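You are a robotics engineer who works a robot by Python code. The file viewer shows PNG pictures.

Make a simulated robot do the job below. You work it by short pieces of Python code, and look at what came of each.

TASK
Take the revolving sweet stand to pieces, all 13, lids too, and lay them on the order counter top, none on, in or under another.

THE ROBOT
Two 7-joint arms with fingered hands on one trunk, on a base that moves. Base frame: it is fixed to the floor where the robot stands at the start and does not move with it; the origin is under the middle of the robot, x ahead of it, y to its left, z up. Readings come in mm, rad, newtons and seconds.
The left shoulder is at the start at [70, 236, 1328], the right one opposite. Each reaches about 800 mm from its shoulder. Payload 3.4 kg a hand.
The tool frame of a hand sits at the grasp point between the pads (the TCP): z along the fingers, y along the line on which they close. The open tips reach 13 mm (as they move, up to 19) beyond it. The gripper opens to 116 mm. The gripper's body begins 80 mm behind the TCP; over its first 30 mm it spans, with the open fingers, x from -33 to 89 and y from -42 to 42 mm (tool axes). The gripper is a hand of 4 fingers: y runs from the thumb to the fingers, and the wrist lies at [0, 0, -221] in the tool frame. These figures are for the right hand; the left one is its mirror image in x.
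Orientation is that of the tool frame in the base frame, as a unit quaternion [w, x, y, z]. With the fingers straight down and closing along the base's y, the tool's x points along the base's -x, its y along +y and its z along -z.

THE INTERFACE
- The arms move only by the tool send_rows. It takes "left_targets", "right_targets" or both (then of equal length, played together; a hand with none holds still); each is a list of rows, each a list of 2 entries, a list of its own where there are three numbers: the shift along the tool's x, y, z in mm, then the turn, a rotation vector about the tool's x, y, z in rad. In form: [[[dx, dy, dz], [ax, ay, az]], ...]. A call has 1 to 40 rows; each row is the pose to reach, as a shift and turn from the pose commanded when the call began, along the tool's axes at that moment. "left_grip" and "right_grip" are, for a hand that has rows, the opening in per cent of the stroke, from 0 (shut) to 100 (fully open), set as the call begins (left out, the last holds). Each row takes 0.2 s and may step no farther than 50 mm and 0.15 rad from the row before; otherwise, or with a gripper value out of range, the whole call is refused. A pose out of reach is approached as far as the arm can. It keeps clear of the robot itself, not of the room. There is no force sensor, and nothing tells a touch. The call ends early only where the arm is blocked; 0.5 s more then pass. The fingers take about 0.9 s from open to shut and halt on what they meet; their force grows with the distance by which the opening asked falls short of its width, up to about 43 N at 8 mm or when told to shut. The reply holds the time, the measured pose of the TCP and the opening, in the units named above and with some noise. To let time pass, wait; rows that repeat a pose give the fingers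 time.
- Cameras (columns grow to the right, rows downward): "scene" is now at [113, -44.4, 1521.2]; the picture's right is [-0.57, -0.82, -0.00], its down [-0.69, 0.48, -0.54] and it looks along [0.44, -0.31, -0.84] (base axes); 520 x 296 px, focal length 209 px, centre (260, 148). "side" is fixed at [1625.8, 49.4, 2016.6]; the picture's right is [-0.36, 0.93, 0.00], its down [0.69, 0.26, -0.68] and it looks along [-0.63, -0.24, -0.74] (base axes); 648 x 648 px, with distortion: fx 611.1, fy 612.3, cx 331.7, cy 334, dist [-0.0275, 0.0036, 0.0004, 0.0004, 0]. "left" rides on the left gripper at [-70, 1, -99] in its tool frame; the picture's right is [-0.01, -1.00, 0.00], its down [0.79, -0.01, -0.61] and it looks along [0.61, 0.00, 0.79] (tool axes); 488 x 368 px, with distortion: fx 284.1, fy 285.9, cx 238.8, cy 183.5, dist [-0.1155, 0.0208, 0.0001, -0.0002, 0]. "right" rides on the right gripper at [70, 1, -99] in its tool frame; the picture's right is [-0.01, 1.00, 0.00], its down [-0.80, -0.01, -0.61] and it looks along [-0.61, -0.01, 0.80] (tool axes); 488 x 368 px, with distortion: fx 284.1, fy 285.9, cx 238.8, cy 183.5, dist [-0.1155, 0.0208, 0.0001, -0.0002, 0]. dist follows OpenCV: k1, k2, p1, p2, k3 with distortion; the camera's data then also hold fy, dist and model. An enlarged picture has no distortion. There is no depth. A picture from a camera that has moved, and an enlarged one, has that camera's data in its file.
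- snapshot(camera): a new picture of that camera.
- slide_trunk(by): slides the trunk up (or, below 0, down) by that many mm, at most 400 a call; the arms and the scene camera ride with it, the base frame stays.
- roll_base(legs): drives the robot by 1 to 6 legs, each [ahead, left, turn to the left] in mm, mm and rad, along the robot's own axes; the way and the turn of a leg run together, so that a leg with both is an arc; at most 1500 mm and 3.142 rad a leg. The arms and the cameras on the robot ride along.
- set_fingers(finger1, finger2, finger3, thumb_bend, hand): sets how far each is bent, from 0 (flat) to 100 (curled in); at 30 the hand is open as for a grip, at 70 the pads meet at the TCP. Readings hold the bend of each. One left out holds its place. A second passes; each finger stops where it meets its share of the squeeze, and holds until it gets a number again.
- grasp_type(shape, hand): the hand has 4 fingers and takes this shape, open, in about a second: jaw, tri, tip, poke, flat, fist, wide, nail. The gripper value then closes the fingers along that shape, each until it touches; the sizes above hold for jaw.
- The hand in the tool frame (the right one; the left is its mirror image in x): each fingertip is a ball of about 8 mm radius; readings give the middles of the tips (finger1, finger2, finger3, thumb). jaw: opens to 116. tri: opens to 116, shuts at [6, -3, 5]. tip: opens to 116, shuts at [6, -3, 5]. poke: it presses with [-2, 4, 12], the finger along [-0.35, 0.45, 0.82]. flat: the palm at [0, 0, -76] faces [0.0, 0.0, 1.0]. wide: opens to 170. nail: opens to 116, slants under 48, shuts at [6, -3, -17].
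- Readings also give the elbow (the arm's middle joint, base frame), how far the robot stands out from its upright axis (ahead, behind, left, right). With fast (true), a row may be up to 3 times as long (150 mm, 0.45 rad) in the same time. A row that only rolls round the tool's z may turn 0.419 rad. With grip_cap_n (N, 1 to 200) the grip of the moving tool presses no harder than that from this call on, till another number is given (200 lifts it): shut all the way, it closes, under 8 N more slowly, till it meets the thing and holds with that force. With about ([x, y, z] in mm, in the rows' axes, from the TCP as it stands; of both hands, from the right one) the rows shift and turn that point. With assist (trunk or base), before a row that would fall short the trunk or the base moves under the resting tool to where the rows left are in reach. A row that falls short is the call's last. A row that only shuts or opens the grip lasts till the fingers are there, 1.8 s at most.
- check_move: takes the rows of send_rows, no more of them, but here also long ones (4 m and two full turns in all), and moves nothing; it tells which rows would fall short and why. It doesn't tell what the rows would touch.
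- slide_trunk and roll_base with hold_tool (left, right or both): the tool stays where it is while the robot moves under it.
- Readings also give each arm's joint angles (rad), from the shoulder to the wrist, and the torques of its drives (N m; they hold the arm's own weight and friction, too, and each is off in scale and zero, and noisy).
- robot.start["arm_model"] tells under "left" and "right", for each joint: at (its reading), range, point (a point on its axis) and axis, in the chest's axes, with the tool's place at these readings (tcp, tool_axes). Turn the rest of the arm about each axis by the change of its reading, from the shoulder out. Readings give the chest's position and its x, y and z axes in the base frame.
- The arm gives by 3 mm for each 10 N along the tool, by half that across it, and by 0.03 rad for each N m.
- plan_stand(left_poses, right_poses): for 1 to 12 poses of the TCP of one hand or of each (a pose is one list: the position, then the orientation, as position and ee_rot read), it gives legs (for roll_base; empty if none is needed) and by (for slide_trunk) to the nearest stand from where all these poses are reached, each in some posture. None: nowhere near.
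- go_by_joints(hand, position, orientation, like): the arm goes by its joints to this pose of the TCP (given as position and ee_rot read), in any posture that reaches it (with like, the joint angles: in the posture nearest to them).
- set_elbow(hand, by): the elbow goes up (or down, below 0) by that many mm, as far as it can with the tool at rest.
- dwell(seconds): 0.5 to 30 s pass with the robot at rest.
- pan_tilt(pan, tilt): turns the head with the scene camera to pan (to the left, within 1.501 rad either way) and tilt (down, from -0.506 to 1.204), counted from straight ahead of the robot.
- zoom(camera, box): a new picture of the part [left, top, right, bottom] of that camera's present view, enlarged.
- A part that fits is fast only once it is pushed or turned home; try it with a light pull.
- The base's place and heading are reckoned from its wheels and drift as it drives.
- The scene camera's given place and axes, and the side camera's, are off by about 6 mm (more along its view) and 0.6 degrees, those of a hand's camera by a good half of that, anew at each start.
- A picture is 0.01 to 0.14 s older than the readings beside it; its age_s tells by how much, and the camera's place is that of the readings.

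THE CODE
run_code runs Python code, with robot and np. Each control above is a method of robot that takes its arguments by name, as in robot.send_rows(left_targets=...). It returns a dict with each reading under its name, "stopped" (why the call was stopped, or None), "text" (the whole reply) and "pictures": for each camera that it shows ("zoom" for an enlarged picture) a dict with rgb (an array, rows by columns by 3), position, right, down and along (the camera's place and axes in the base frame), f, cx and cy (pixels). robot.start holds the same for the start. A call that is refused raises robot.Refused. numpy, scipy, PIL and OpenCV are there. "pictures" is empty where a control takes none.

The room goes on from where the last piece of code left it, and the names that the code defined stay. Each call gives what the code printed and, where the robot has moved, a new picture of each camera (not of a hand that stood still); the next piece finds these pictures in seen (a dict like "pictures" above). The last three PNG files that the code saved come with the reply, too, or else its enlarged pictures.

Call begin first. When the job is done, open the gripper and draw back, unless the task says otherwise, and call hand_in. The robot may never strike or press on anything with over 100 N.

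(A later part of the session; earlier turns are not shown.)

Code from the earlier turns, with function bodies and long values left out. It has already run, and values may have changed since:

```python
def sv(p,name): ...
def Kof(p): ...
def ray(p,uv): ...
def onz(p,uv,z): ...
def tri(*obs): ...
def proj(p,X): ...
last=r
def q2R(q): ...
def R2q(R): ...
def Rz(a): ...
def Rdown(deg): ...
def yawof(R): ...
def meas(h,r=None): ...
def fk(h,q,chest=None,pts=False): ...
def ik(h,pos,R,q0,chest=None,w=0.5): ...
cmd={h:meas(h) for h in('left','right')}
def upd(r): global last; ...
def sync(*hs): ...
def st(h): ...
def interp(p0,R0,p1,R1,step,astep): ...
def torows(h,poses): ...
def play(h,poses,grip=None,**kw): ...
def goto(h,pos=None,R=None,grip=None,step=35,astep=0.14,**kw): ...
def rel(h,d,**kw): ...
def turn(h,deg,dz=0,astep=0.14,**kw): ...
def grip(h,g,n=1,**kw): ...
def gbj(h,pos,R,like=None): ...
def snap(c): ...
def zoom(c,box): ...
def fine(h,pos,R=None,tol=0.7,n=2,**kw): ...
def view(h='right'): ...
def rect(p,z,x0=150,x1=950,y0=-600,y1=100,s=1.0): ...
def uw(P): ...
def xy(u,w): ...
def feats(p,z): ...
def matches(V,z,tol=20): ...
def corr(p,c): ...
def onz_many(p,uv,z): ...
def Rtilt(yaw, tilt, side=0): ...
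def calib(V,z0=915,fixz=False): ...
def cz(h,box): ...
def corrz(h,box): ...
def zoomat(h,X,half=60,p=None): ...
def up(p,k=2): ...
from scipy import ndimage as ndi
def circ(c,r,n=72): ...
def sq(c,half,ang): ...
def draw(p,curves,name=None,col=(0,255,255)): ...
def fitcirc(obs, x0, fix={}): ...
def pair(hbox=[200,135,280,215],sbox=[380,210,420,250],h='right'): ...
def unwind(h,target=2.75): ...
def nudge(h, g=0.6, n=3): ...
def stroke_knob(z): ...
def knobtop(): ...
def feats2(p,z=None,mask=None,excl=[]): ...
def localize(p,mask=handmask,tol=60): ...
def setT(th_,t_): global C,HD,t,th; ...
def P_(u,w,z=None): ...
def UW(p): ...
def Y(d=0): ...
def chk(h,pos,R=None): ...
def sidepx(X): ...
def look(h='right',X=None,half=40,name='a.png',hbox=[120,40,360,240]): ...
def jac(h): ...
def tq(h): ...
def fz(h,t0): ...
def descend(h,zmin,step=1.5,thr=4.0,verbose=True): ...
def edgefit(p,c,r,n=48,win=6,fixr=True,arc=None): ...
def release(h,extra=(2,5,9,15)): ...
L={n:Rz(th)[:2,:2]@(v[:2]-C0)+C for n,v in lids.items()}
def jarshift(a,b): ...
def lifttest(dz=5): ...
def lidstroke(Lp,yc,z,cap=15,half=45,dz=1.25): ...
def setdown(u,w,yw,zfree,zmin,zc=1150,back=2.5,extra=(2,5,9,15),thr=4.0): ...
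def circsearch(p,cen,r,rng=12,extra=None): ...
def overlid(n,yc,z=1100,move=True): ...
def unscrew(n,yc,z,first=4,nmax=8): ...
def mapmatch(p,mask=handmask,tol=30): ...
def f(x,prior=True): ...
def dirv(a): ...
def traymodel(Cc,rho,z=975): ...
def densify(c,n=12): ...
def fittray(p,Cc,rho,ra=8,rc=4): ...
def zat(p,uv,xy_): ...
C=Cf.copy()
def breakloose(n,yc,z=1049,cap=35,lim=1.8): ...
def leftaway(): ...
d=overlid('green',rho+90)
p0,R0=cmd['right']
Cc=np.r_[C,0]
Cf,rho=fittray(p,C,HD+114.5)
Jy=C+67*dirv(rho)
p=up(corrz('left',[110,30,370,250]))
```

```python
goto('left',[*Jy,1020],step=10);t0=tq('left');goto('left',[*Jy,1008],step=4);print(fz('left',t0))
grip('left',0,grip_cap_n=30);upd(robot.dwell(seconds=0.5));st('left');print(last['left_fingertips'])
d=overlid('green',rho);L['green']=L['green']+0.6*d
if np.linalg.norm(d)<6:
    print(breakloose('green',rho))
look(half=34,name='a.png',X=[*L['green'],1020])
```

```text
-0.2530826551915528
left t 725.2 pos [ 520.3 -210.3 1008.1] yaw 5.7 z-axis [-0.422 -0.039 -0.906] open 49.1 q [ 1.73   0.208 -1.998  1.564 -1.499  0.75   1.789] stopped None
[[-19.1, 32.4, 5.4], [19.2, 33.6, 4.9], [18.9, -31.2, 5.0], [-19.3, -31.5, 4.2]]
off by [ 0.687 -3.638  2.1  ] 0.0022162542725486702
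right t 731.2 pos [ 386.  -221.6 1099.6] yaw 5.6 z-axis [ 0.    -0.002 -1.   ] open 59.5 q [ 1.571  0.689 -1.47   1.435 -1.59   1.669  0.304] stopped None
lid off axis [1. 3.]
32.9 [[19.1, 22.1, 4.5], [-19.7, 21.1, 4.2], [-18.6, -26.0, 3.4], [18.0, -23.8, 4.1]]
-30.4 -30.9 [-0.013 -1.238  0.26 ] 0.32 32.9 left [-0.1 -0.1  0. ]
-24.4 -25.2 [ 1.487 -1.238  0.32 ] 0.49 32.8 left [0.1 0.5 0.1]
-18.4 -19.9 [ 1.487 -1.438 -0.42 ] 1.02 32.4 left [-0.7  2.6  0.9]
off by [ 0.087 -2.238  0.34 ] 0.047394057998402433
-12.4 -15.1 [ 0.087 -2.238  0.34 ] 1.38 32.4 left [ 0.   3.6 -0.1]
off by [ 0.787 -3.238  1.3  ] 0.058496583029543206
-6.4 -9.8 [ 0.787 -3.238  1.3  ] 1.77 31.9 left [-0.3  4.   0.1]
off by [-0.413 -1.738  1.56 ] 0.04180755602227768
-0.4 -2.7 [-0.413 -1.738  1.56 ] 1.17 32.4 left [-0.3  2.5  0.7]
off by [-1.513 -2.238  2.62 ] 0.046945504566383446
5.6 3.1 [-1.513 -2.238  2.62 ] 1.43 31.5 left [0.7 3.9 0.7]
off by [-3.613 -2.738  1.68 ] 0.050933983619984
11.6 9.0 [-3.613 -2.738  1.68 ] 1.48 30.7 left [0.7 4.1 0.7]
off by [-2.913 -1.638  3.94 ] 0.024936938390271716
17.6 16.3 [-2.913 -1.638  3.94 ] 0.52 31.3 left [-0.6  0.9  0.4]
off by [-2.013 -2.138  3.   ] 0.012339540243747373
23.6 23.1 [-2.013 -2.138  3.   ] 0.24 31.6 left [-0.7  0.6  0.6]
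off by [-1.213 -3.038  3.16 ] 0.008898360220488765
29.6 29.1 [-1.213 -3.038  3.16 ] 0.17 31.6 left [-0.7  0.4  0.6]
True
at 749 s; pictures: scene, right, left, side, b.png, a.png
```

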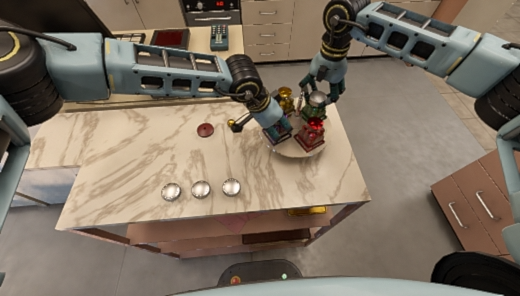

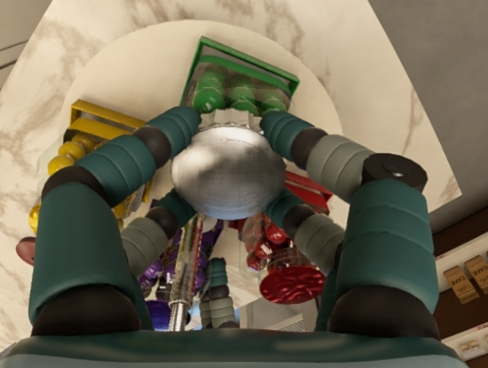

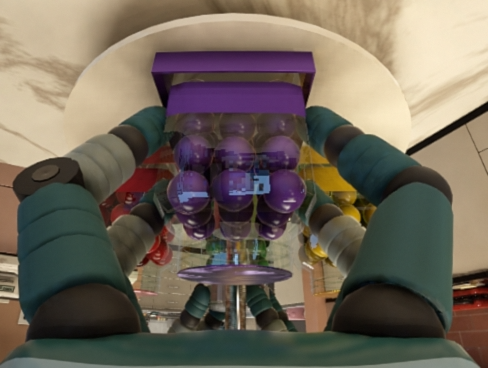

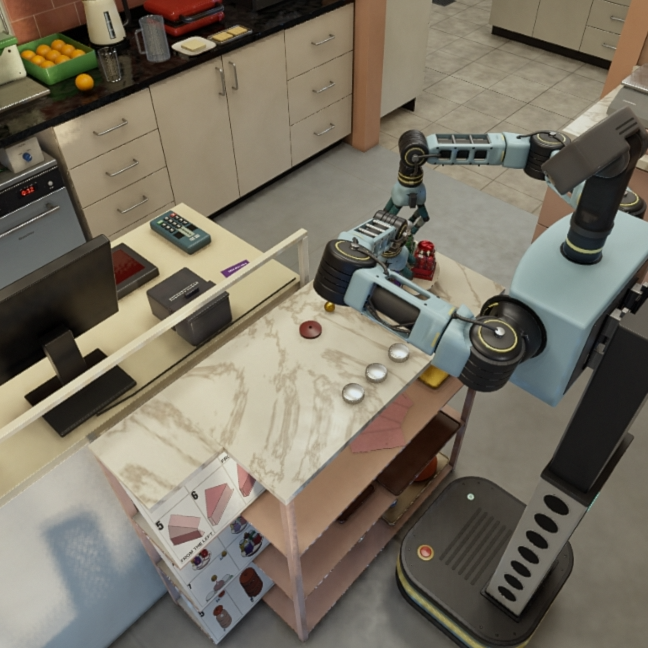

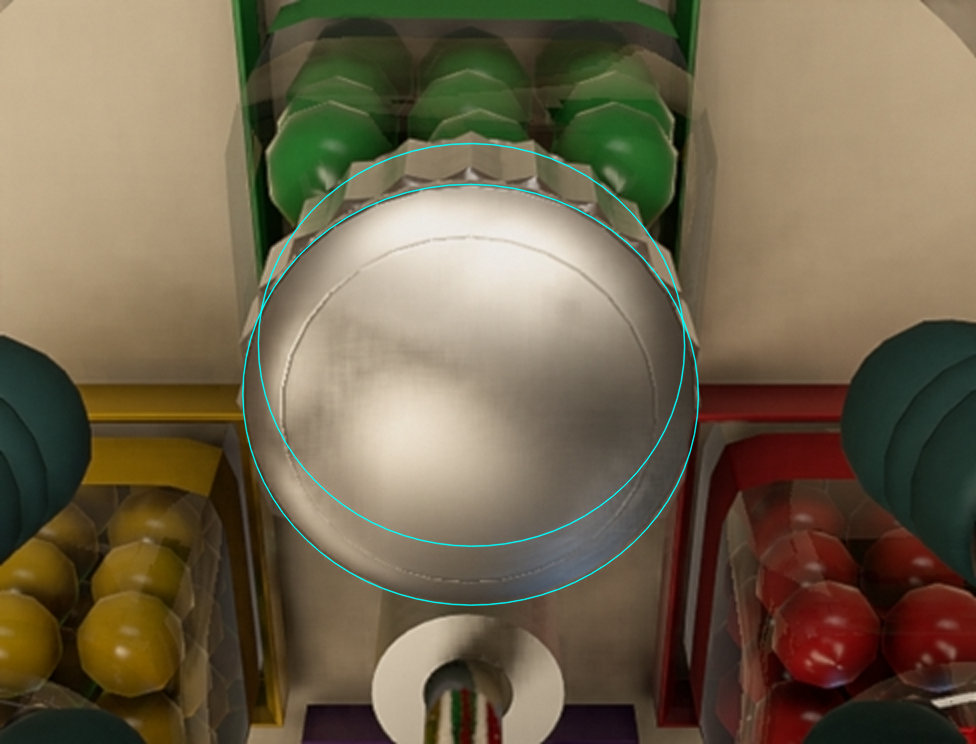

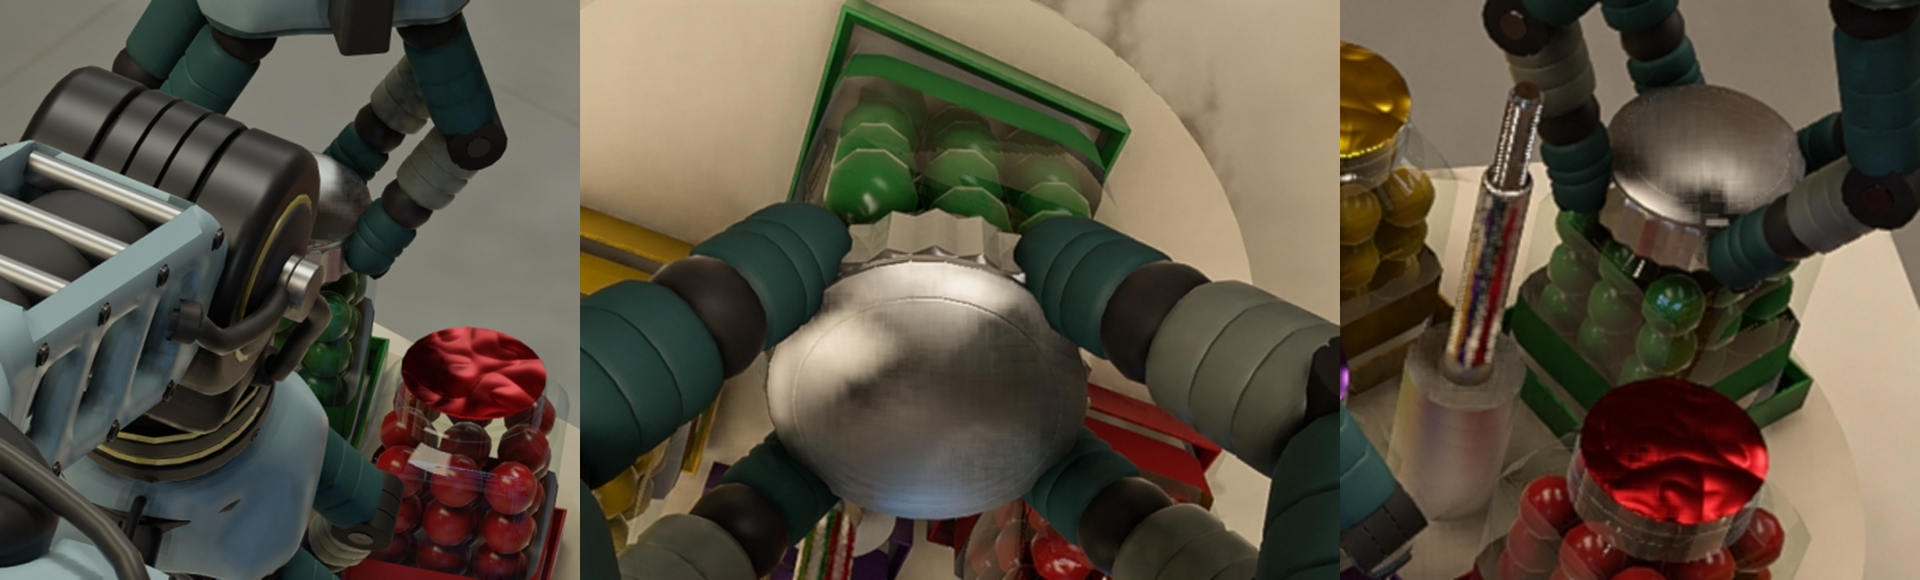

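```python
rel('right',[0,0,1.5]);L['green']=L['green']+[-1,-2]
print(unscrew('green',rho,1050.8))
look(half=34,name='a.png',X=[*L['green'],1025])
```

```text
stroke [-0.513 -0.138 -0.6  ] 31.6 -> [-1.913 -0.938 -0.65 ] -0.08 30.1
stroke [ 0.787 -0.438 -0.75 ] 32.5 -> [ 0.087  0.862 -1.7  ] -0.09 32.5
stroke [-0.013  0.862 -1.5  ] 33.1 -> [-1.913 -0.938 -0.45 ] -0.08 33.1
stroke [-1.313 -1.338 -2.25 ] 32.1 -> [ 0.187 -0.038 -0.9  ] -0.07 32.7
stroke [-0.413 -1.338 -2.1  ] 32.8 -> [-0.513 -0.138 -1.75 ] -0.06 32.7
  lift: jar shift px 0.0 (0.99) f -0.5 [ 386.3 -220.  1060.3]
stroke [-0.013 -0.738 -2.25 ] 30.7 -> [-0.213  0.562 -1.5  ] -0.06 30.7
  lift: jar shift px -3.5 (0.89) f -1.1 [ 386.4 -220.5 1061.5]
free?
True
at 805 s; pictures: scene, right, side, a.png
```

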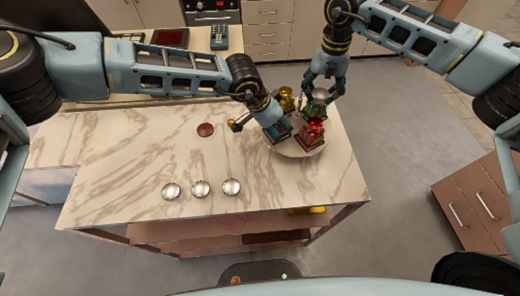

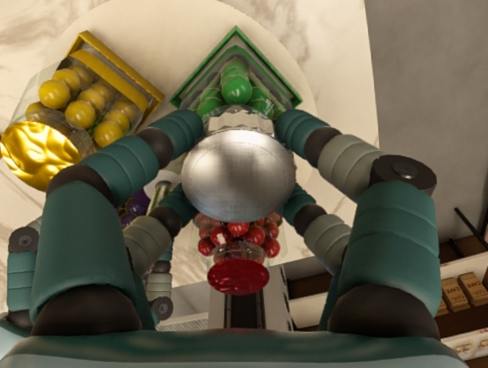

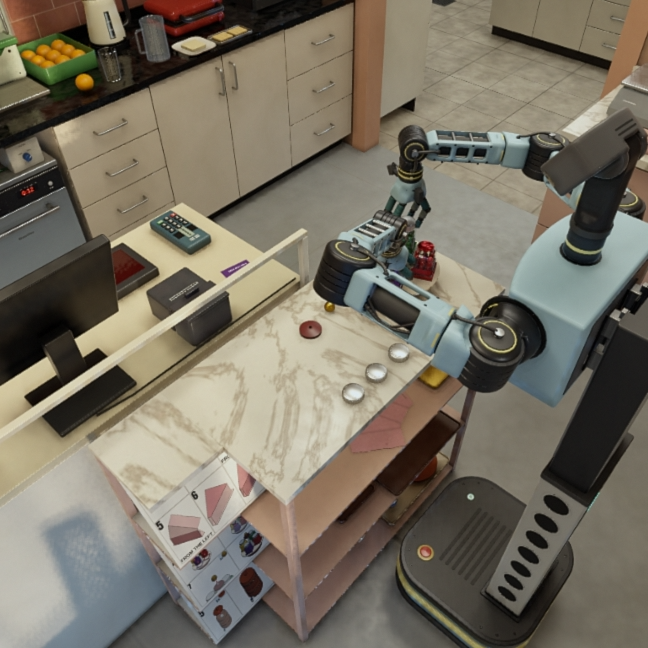

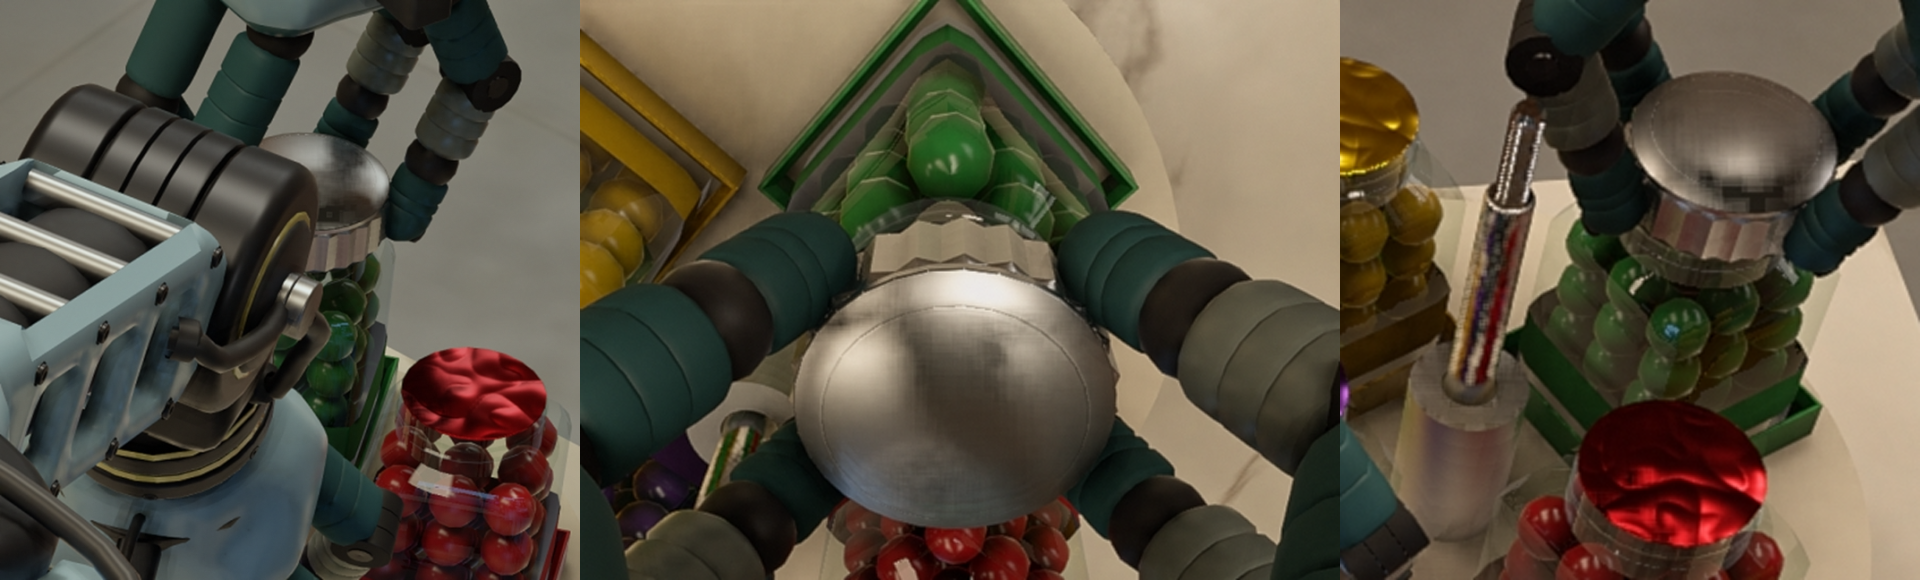

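```python
rel('right',[0,0,16],step=3);goto('right',[*L['green'],1150],step=20);goto('right',P_(20,150,1160),Y(90))
def swing(h,deg,Cc):
    p0,R0=cmd[h];Cc=np.r_[Cc,0];n=int(np.ceil(abs(deg)/2.5))
    return play(h,[(Cc+Rz(np.radians(deg*k/n))@(p0-Cc),Rz(np.radians(deg*k/n))@R0) for k in range(1,n+1)])
grip('left',0,grip_cap_n=22)
swing('left',45,C);st('left')
t0=tq('left');rel('left',[0,0,18],step=3);print(fz('left',t0))
look('left',X=meas('left')[0],half=40,hbox=[100,0,380,300])
```

```text
left t 815.5 pos [ 496.1 -164.7 1007.7] yaw 50.4 z-axis [-0.269 -0.323 -0.907] open 49.8 q [ 1.719 -0.049 -1.955  1.592 -1.89   1.077  3.012] stopped None
-4.37613180599375
at 817 s; pictures: scene, right, left, side, a.png
```

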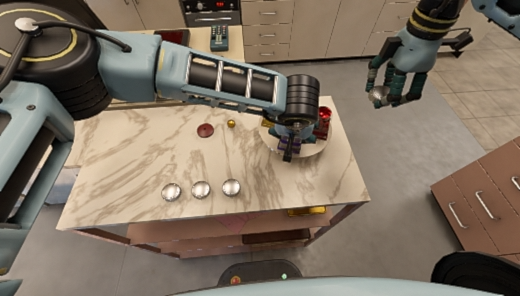

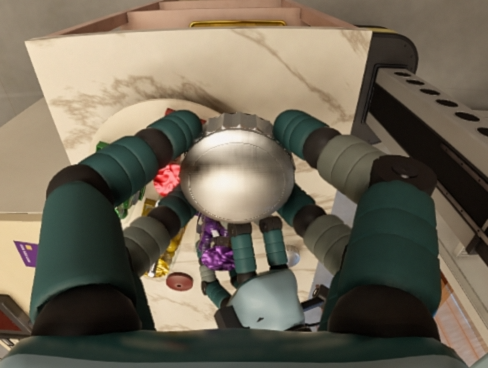

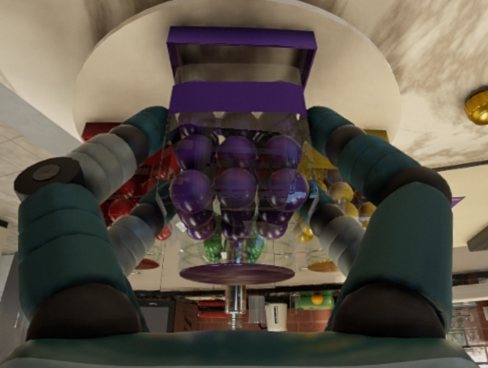

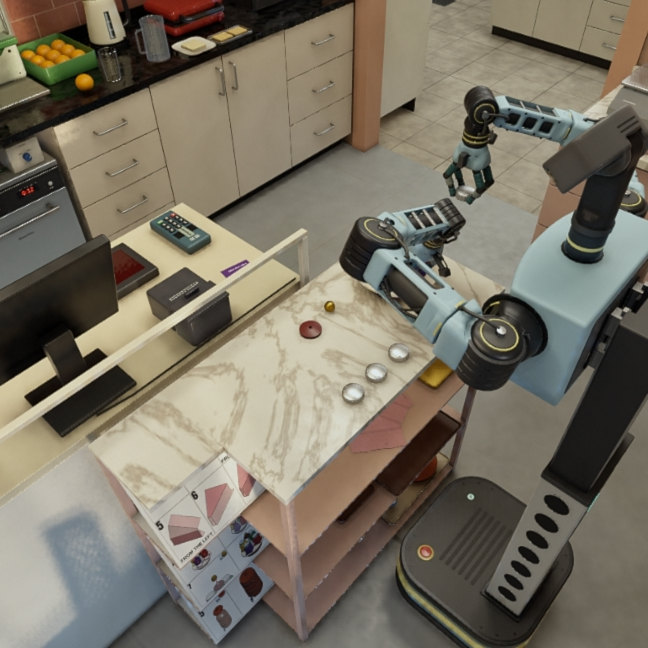

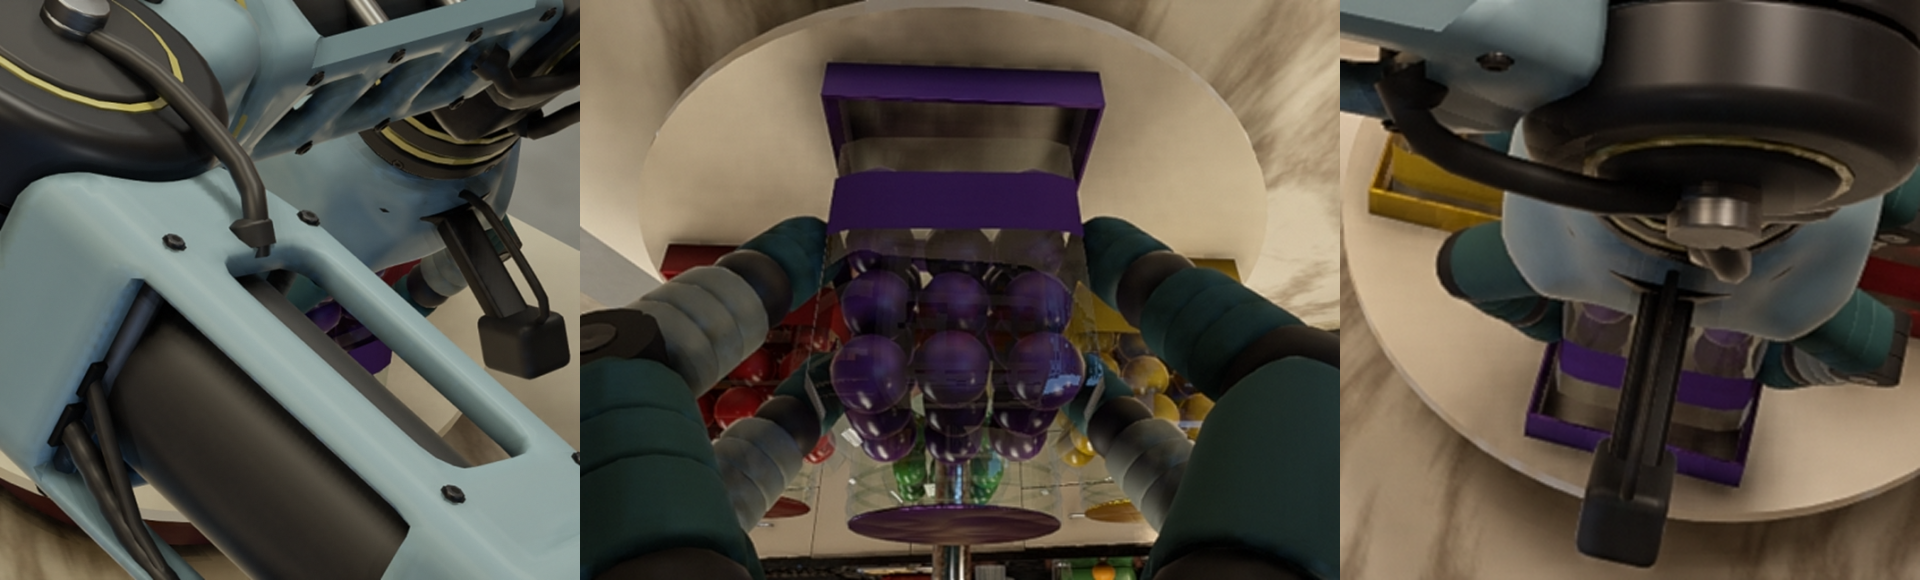

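```python
def placejar(u,w,zfree=968):
    p=cmd['left'][0];goto('left',[p[0],p[1],1115],step=15)
    if not goto('left',P_(u,w,1115),Rtilt(HD+90,25),step=25,astep=0.1): return False
    if not goto('left',P_(u,w,zfree+15),step=20): return False
    goto('left',P_(u,w,zfree),step=8)
    ok=descend('left',948,verbose=False,thr=4.5);print('contact',ok,cmd['left'][0][2],meas('left')[0],UW(meas('left')[0]))
    if not ok: return False
    rel('left',[0,0,1.5]);release('left',(2,5,10,18))
    goto('left',P_(u,w,1060),step=12);goto('left',P_(u+40,w,1130));return True
print(placejar(365,170))
look('left',X=P_(365,170,960),half=40,hbox=[100,0,380,250])
```

```text
off by [ 1.944 -3.568  0.6  ] 0.0040410914455165595
contact True 954.5 [ 659.1 -228.3  957. ] [367.249 171.071]
True
at 842 s; pictures: scene, left, side, a.png
```

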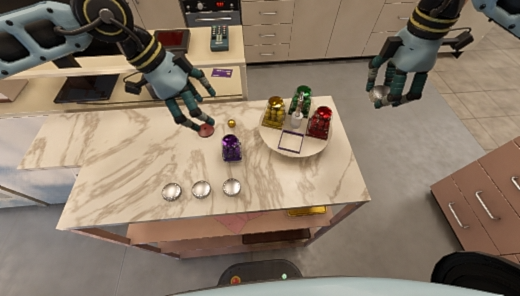

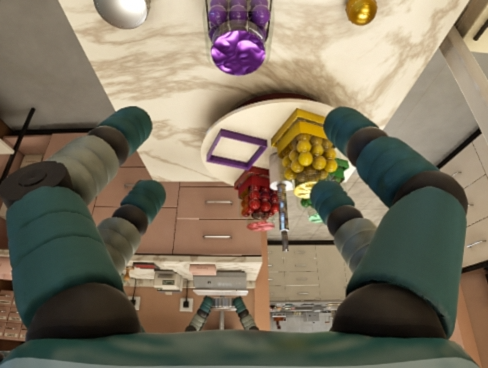

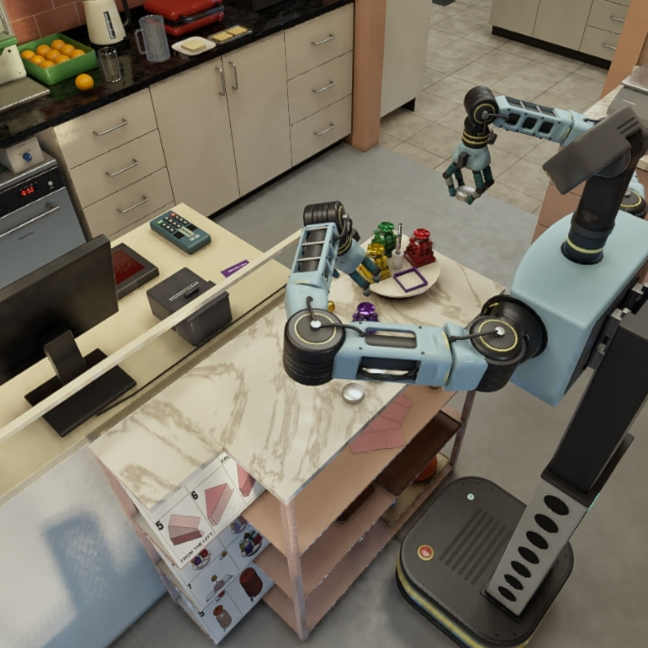

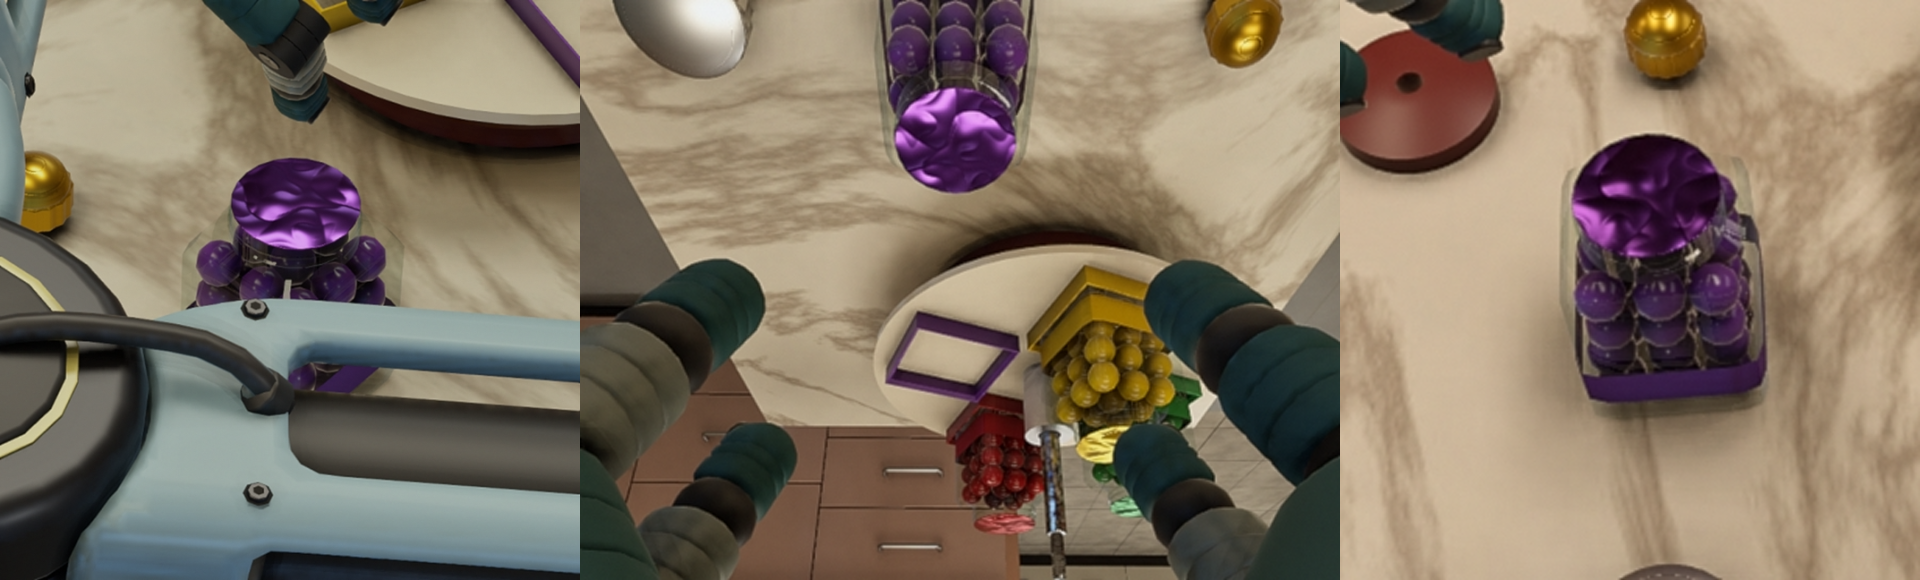

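```python
goto('left',P_(650,170,1170),Y(90))
setdown(290,60,80,940,927,zc=1160)
goto('right',P_(70,220,1190),Y(90),grip=90);nudge('right')
def traymodel(Cc,rho,z=981):
    return [sq([*(Cc+67.5*dirv(rho+90*k)),z],32.3,rho) for k in range(4)]
def fittray(p,Cc,rho,ra=8,rc=4):
    im=p['rgb'].astype(float)
    gr=np.sqrt(np.sqrt(sum(ndi.gaussian_gradient_magnitude(im[...,k],1.5)**2 for k in range(3))));best=(-1,)
    for a in np.arange(rho-ra,rho+ra+.1,.5):
        base=np.concatenate([densify(c) for c in traymodel(Cc,a)]+[circ([*Cc,970],111,60)])
        for dx in np.arange(-rc,rc+.1,1):
            for dy in np.arange(-rc,rc+.1,1):
                uv=proj(p,base+[dx,dy,0]);s=ndi.map_coordinates(gr,[uv[:,1],uv[:,0]],order=1).mean()
                if s>best[0]: best=(s,Cc+[dx,dy],a)
    return best[1],best[2]
def meastray(guess,name='a.png'):
    p=up(corrz('right',[80,20,380,250]));Cf,r_=fittray(p,C,guess);print(Cf,C,r_-HD)
    draw(p,traymodel(Cf,r_)+[circ([*Cf,970],111),circ([*Cf,1103],3.5)],name);return Cf,r_
Cf,rho=meastray(HD+70.5)
```

```text
contact True 931.0 933.3
right t 865.9 pos [ 624.9  -97.9 1158.1] yaw -29.9 z-axis [ 0.001  0.002 -1.   ] open 48.5 q [ 1.642  0.417 -1.351  2.004 -1.405  1.768  1.785] stopped None
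[ 452.8 -214.3] [ 452.8 -214.3] 69.5
at 870 s; pictures: scene, right, left, side, a.png
```

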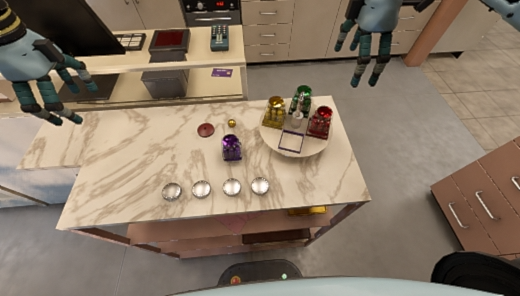

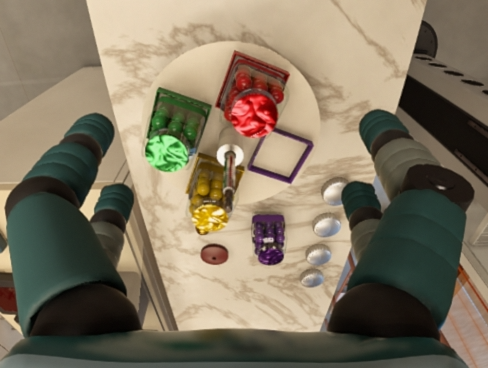

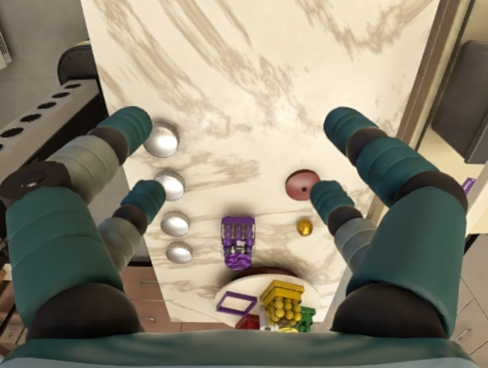

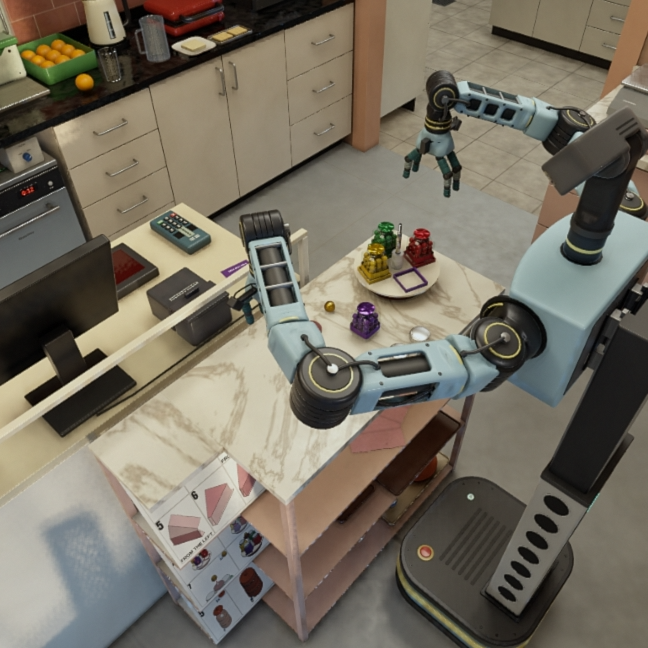

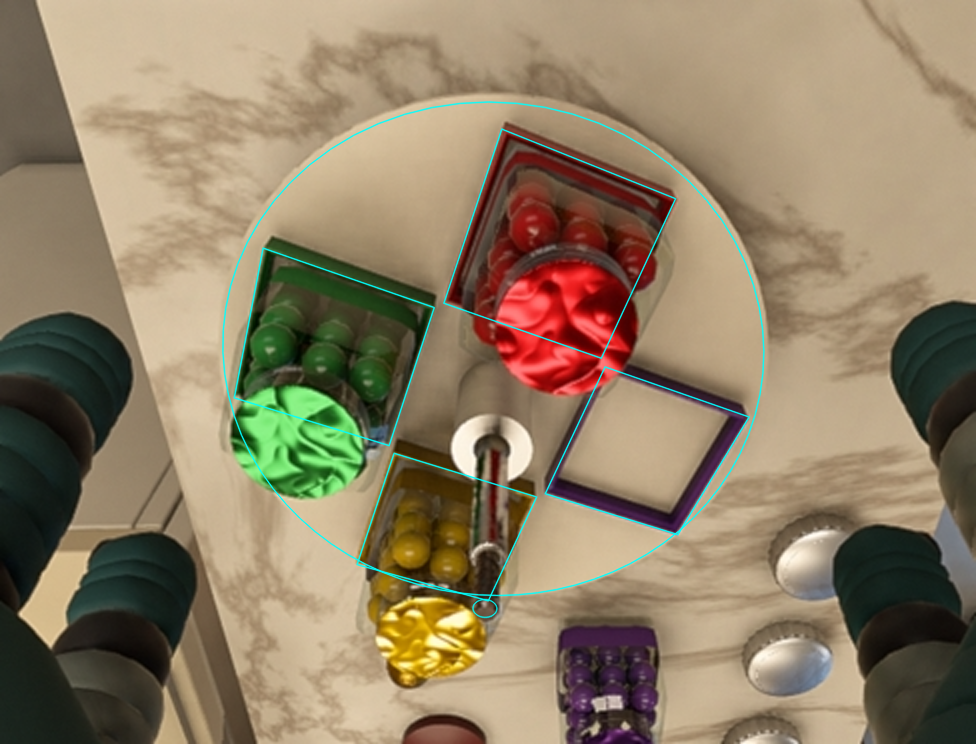

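```python
def overjar(r_):
    J=C+67*dirv(r_)
    goto('left',[*(J+120*dirv(r_+15)),1150],Rtilt(r_,25),grip=72);goto('left',[*(J+40*dirv(r_)),1125]);goto('left',[*J,1110]);goto('left',[*J,1060],step=15);st('left')
    p=up(corrz('left',[110,30,370,250]))
    draw(p,[sq([*(C+67.5*dirv(r_)),981],32.3,r_),circ([*(C+67.5*dirv(r_)),1053],22),circ([*C,1103],3.5)],'b.png');return J
goto('right',P_(20,200,1190))
Jy=overjar(rho)
```

```text
left t 878.0 pos [ 505.3 -260.  1058.3] yaw -40.5 z-axis [-0.32   0.272 -0.907] open 82.2 q [ 1.529  0.007 -1.6    0.824 -1.185  1.335  0.398] stopped None
at 878 s; pictures: scene, right, left, side, b.png
```

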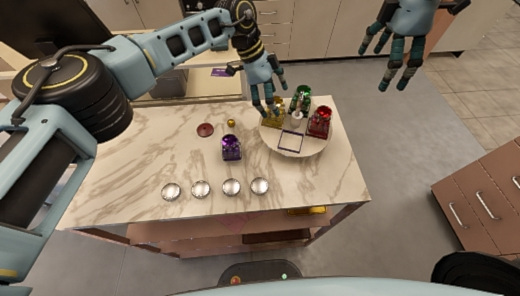

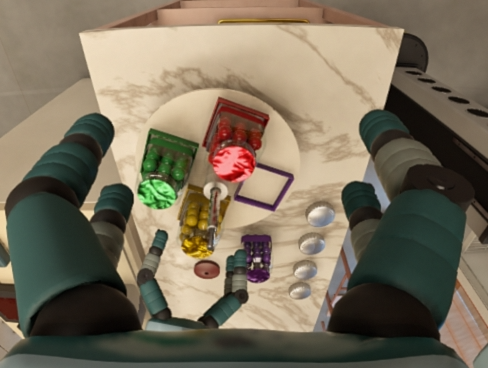

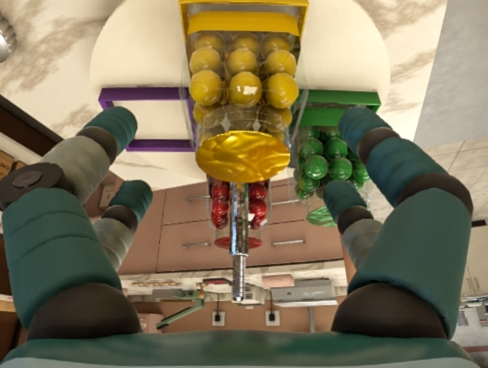

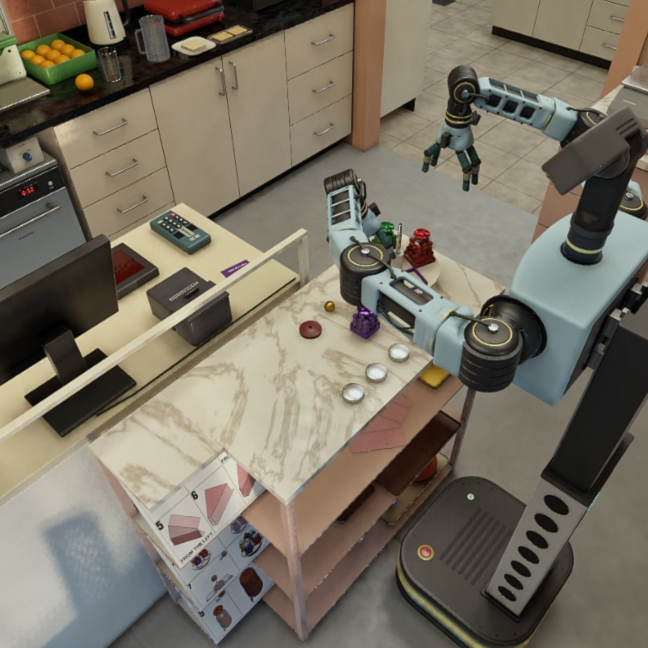

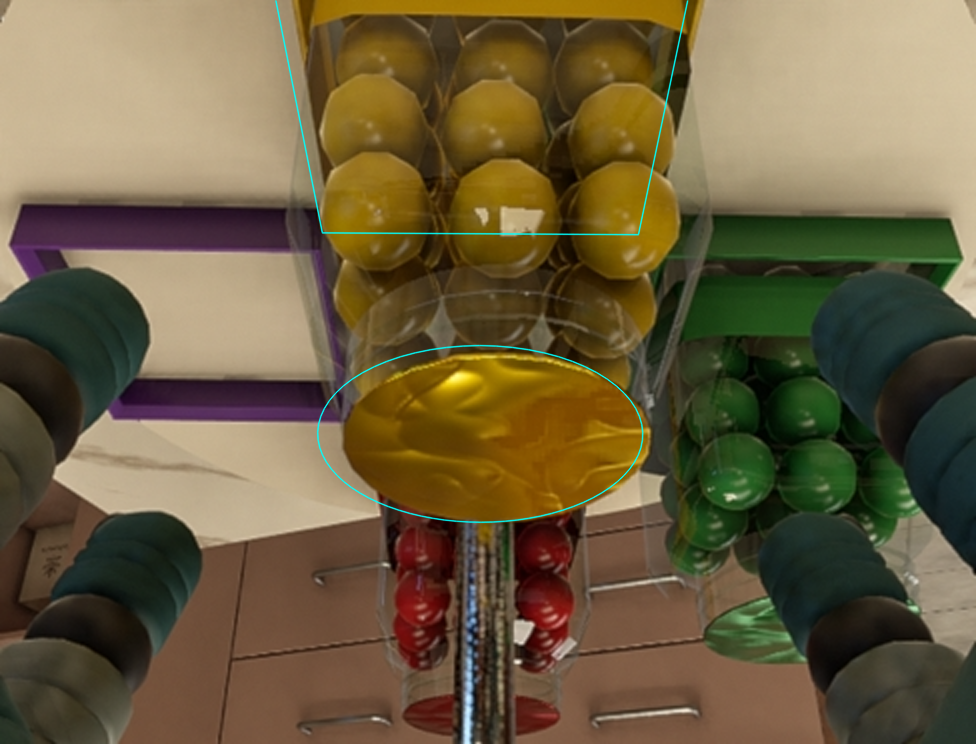

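```python
def takejar(J,sw):
    goto('left',[*J,1020],step=10);t0=tq('left');goto('left',[*J,1008],step=4);f=fz('left',t0);print('f',f)
    if f>4: return False
    grip('left',0,grip_cap_n=22);upd(robot.dwell(seconds=0.5));print(last['left_opening'],last['left_fingertips'])
    if not 45<last['left_opening']<54: return False
    if sw and not swing('left',sw,C): return False
    upd(robot.dwell(seconds=0.5));st('left')
    t0=tq('left');rel('left',[0,0,18],step=3);f=fz('left',t0);print('lift f',f);return f>-9
if takejar(Jy,82): print(placejar(455,170))
goto('right',P_(70,220,1190));Cf,rho=meastray(rho+82-90)
```

```text
f 0.49482499411095865
50.4 [[-18.8, 32.6, 3.6], [18.9, 33.4, 4.1], [18.7, -33.3, 4.1], [-17.5, -33.4, 4.5]]
left t 890.0 pos [ 503.6 -170.7 1007.7] yaw 41.5 z-axis [-0.316 -0.284 -0.905] open 50.4 q [ 1.737  0.028 -1.958  1.646 -1.88   1.005  2.838] stopped None
lift f -1.2701298305804498
off by [ 1.055 -3.975  0.3  ] 0.0069708293100727275
contact True 954.5 [ 742.8 -259.4  956.7] [456.522 171.756]
True
[ 454.8 -213.3] [ 452.8 -214.3] 60.5
at 912 s; pictures: scene, right, left, side, a.png
```

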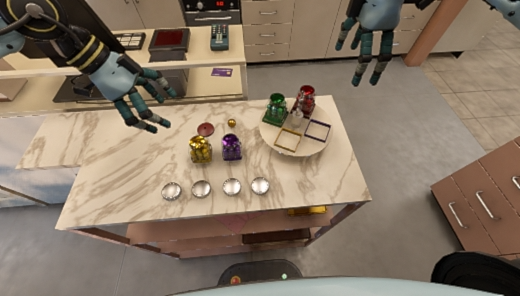

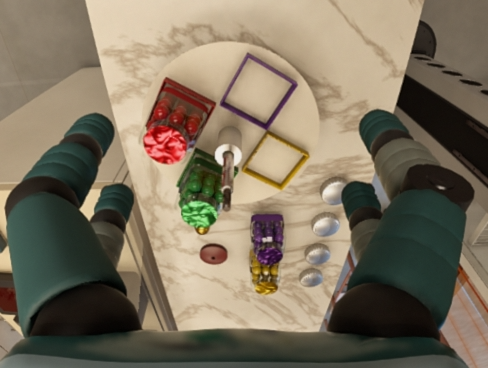

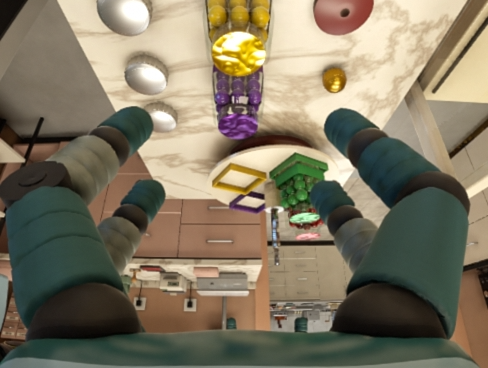

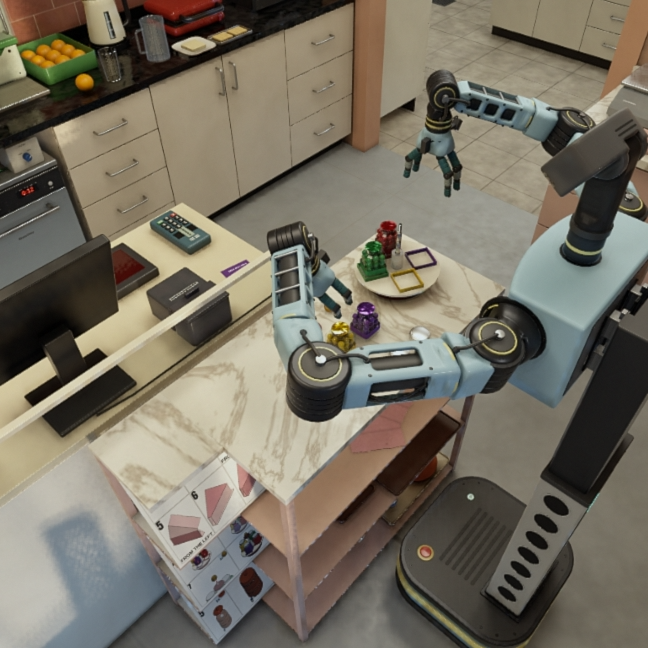

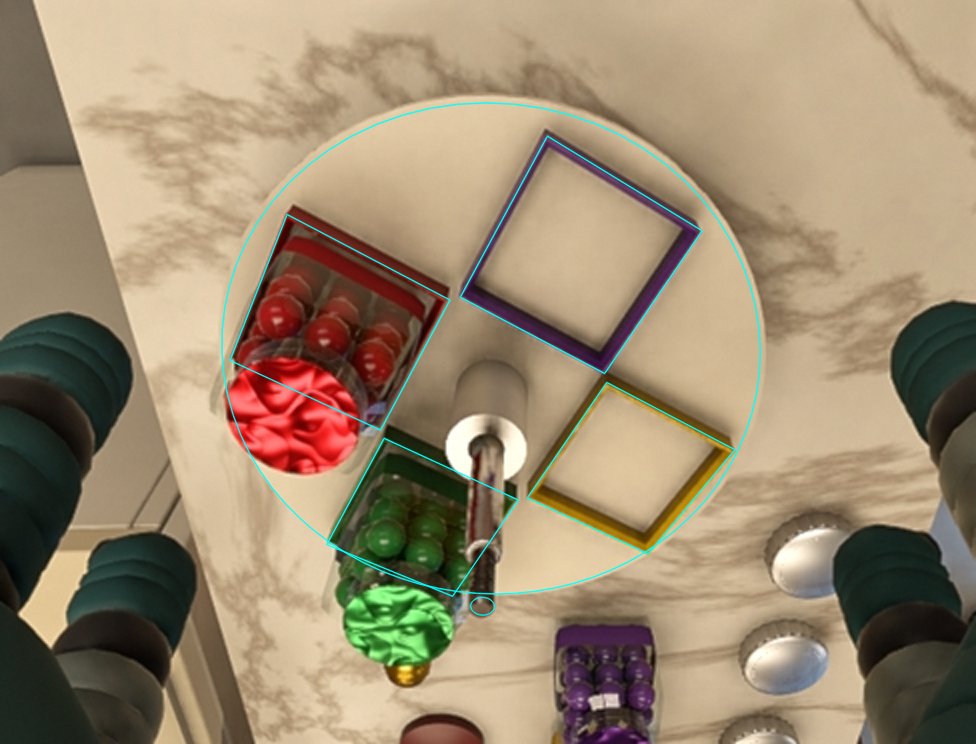

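```python
C=(C+Cf)/2
goto('left',P_(600,170,1160))
def lead(r_,yw,deg):
    J=C+67*dirv(r_);p=cmd['right'][0]
    goto('right',[p[0],p[1],1170],grip=52);goto('right',[*J,1170],Rdown(yw));goto('right',[*J,1080],step=20);sv(up(corrz('right',[140,40,340,220])),'b.png')
    goto('right',[*J,1060],step=10);t0=tq('right');goto('right',[*J,1049],step=4);f=fz('right',t0);print('f',f)
    if f>4: return False
    grip('right',0,grip_cap_n=10);print(last['right_opening'],last['right_fingertips'])
    ok=swing('right',deg,C);upd(robot.dwell(seconds=0.5))
    release('right',(3,8,15,25));p=cmd['right'][0];goto('right',[p[0],p[1],1090],step=10);goto('right',[p[0],p[1],1170]);goto('right',P_(70,220,1190),Y(90),grip=90);return ok
print(lead(rho-90,rho+90,55))
Cf,rho=meastray(rho+55)
```

```text
f -0.2511518669854402
31.5 [[18.4, 25.0, 3.8], [-18.8, 22.8, 5.6], [-19.3, -21.9, 4.8], [18.1, -26.2, 3.7]]
True
[ 452.8 -211.8] [ 453.8 -213.8] 117.5
at 938 s; pictures: scene, left, side, b.png, a.png
```

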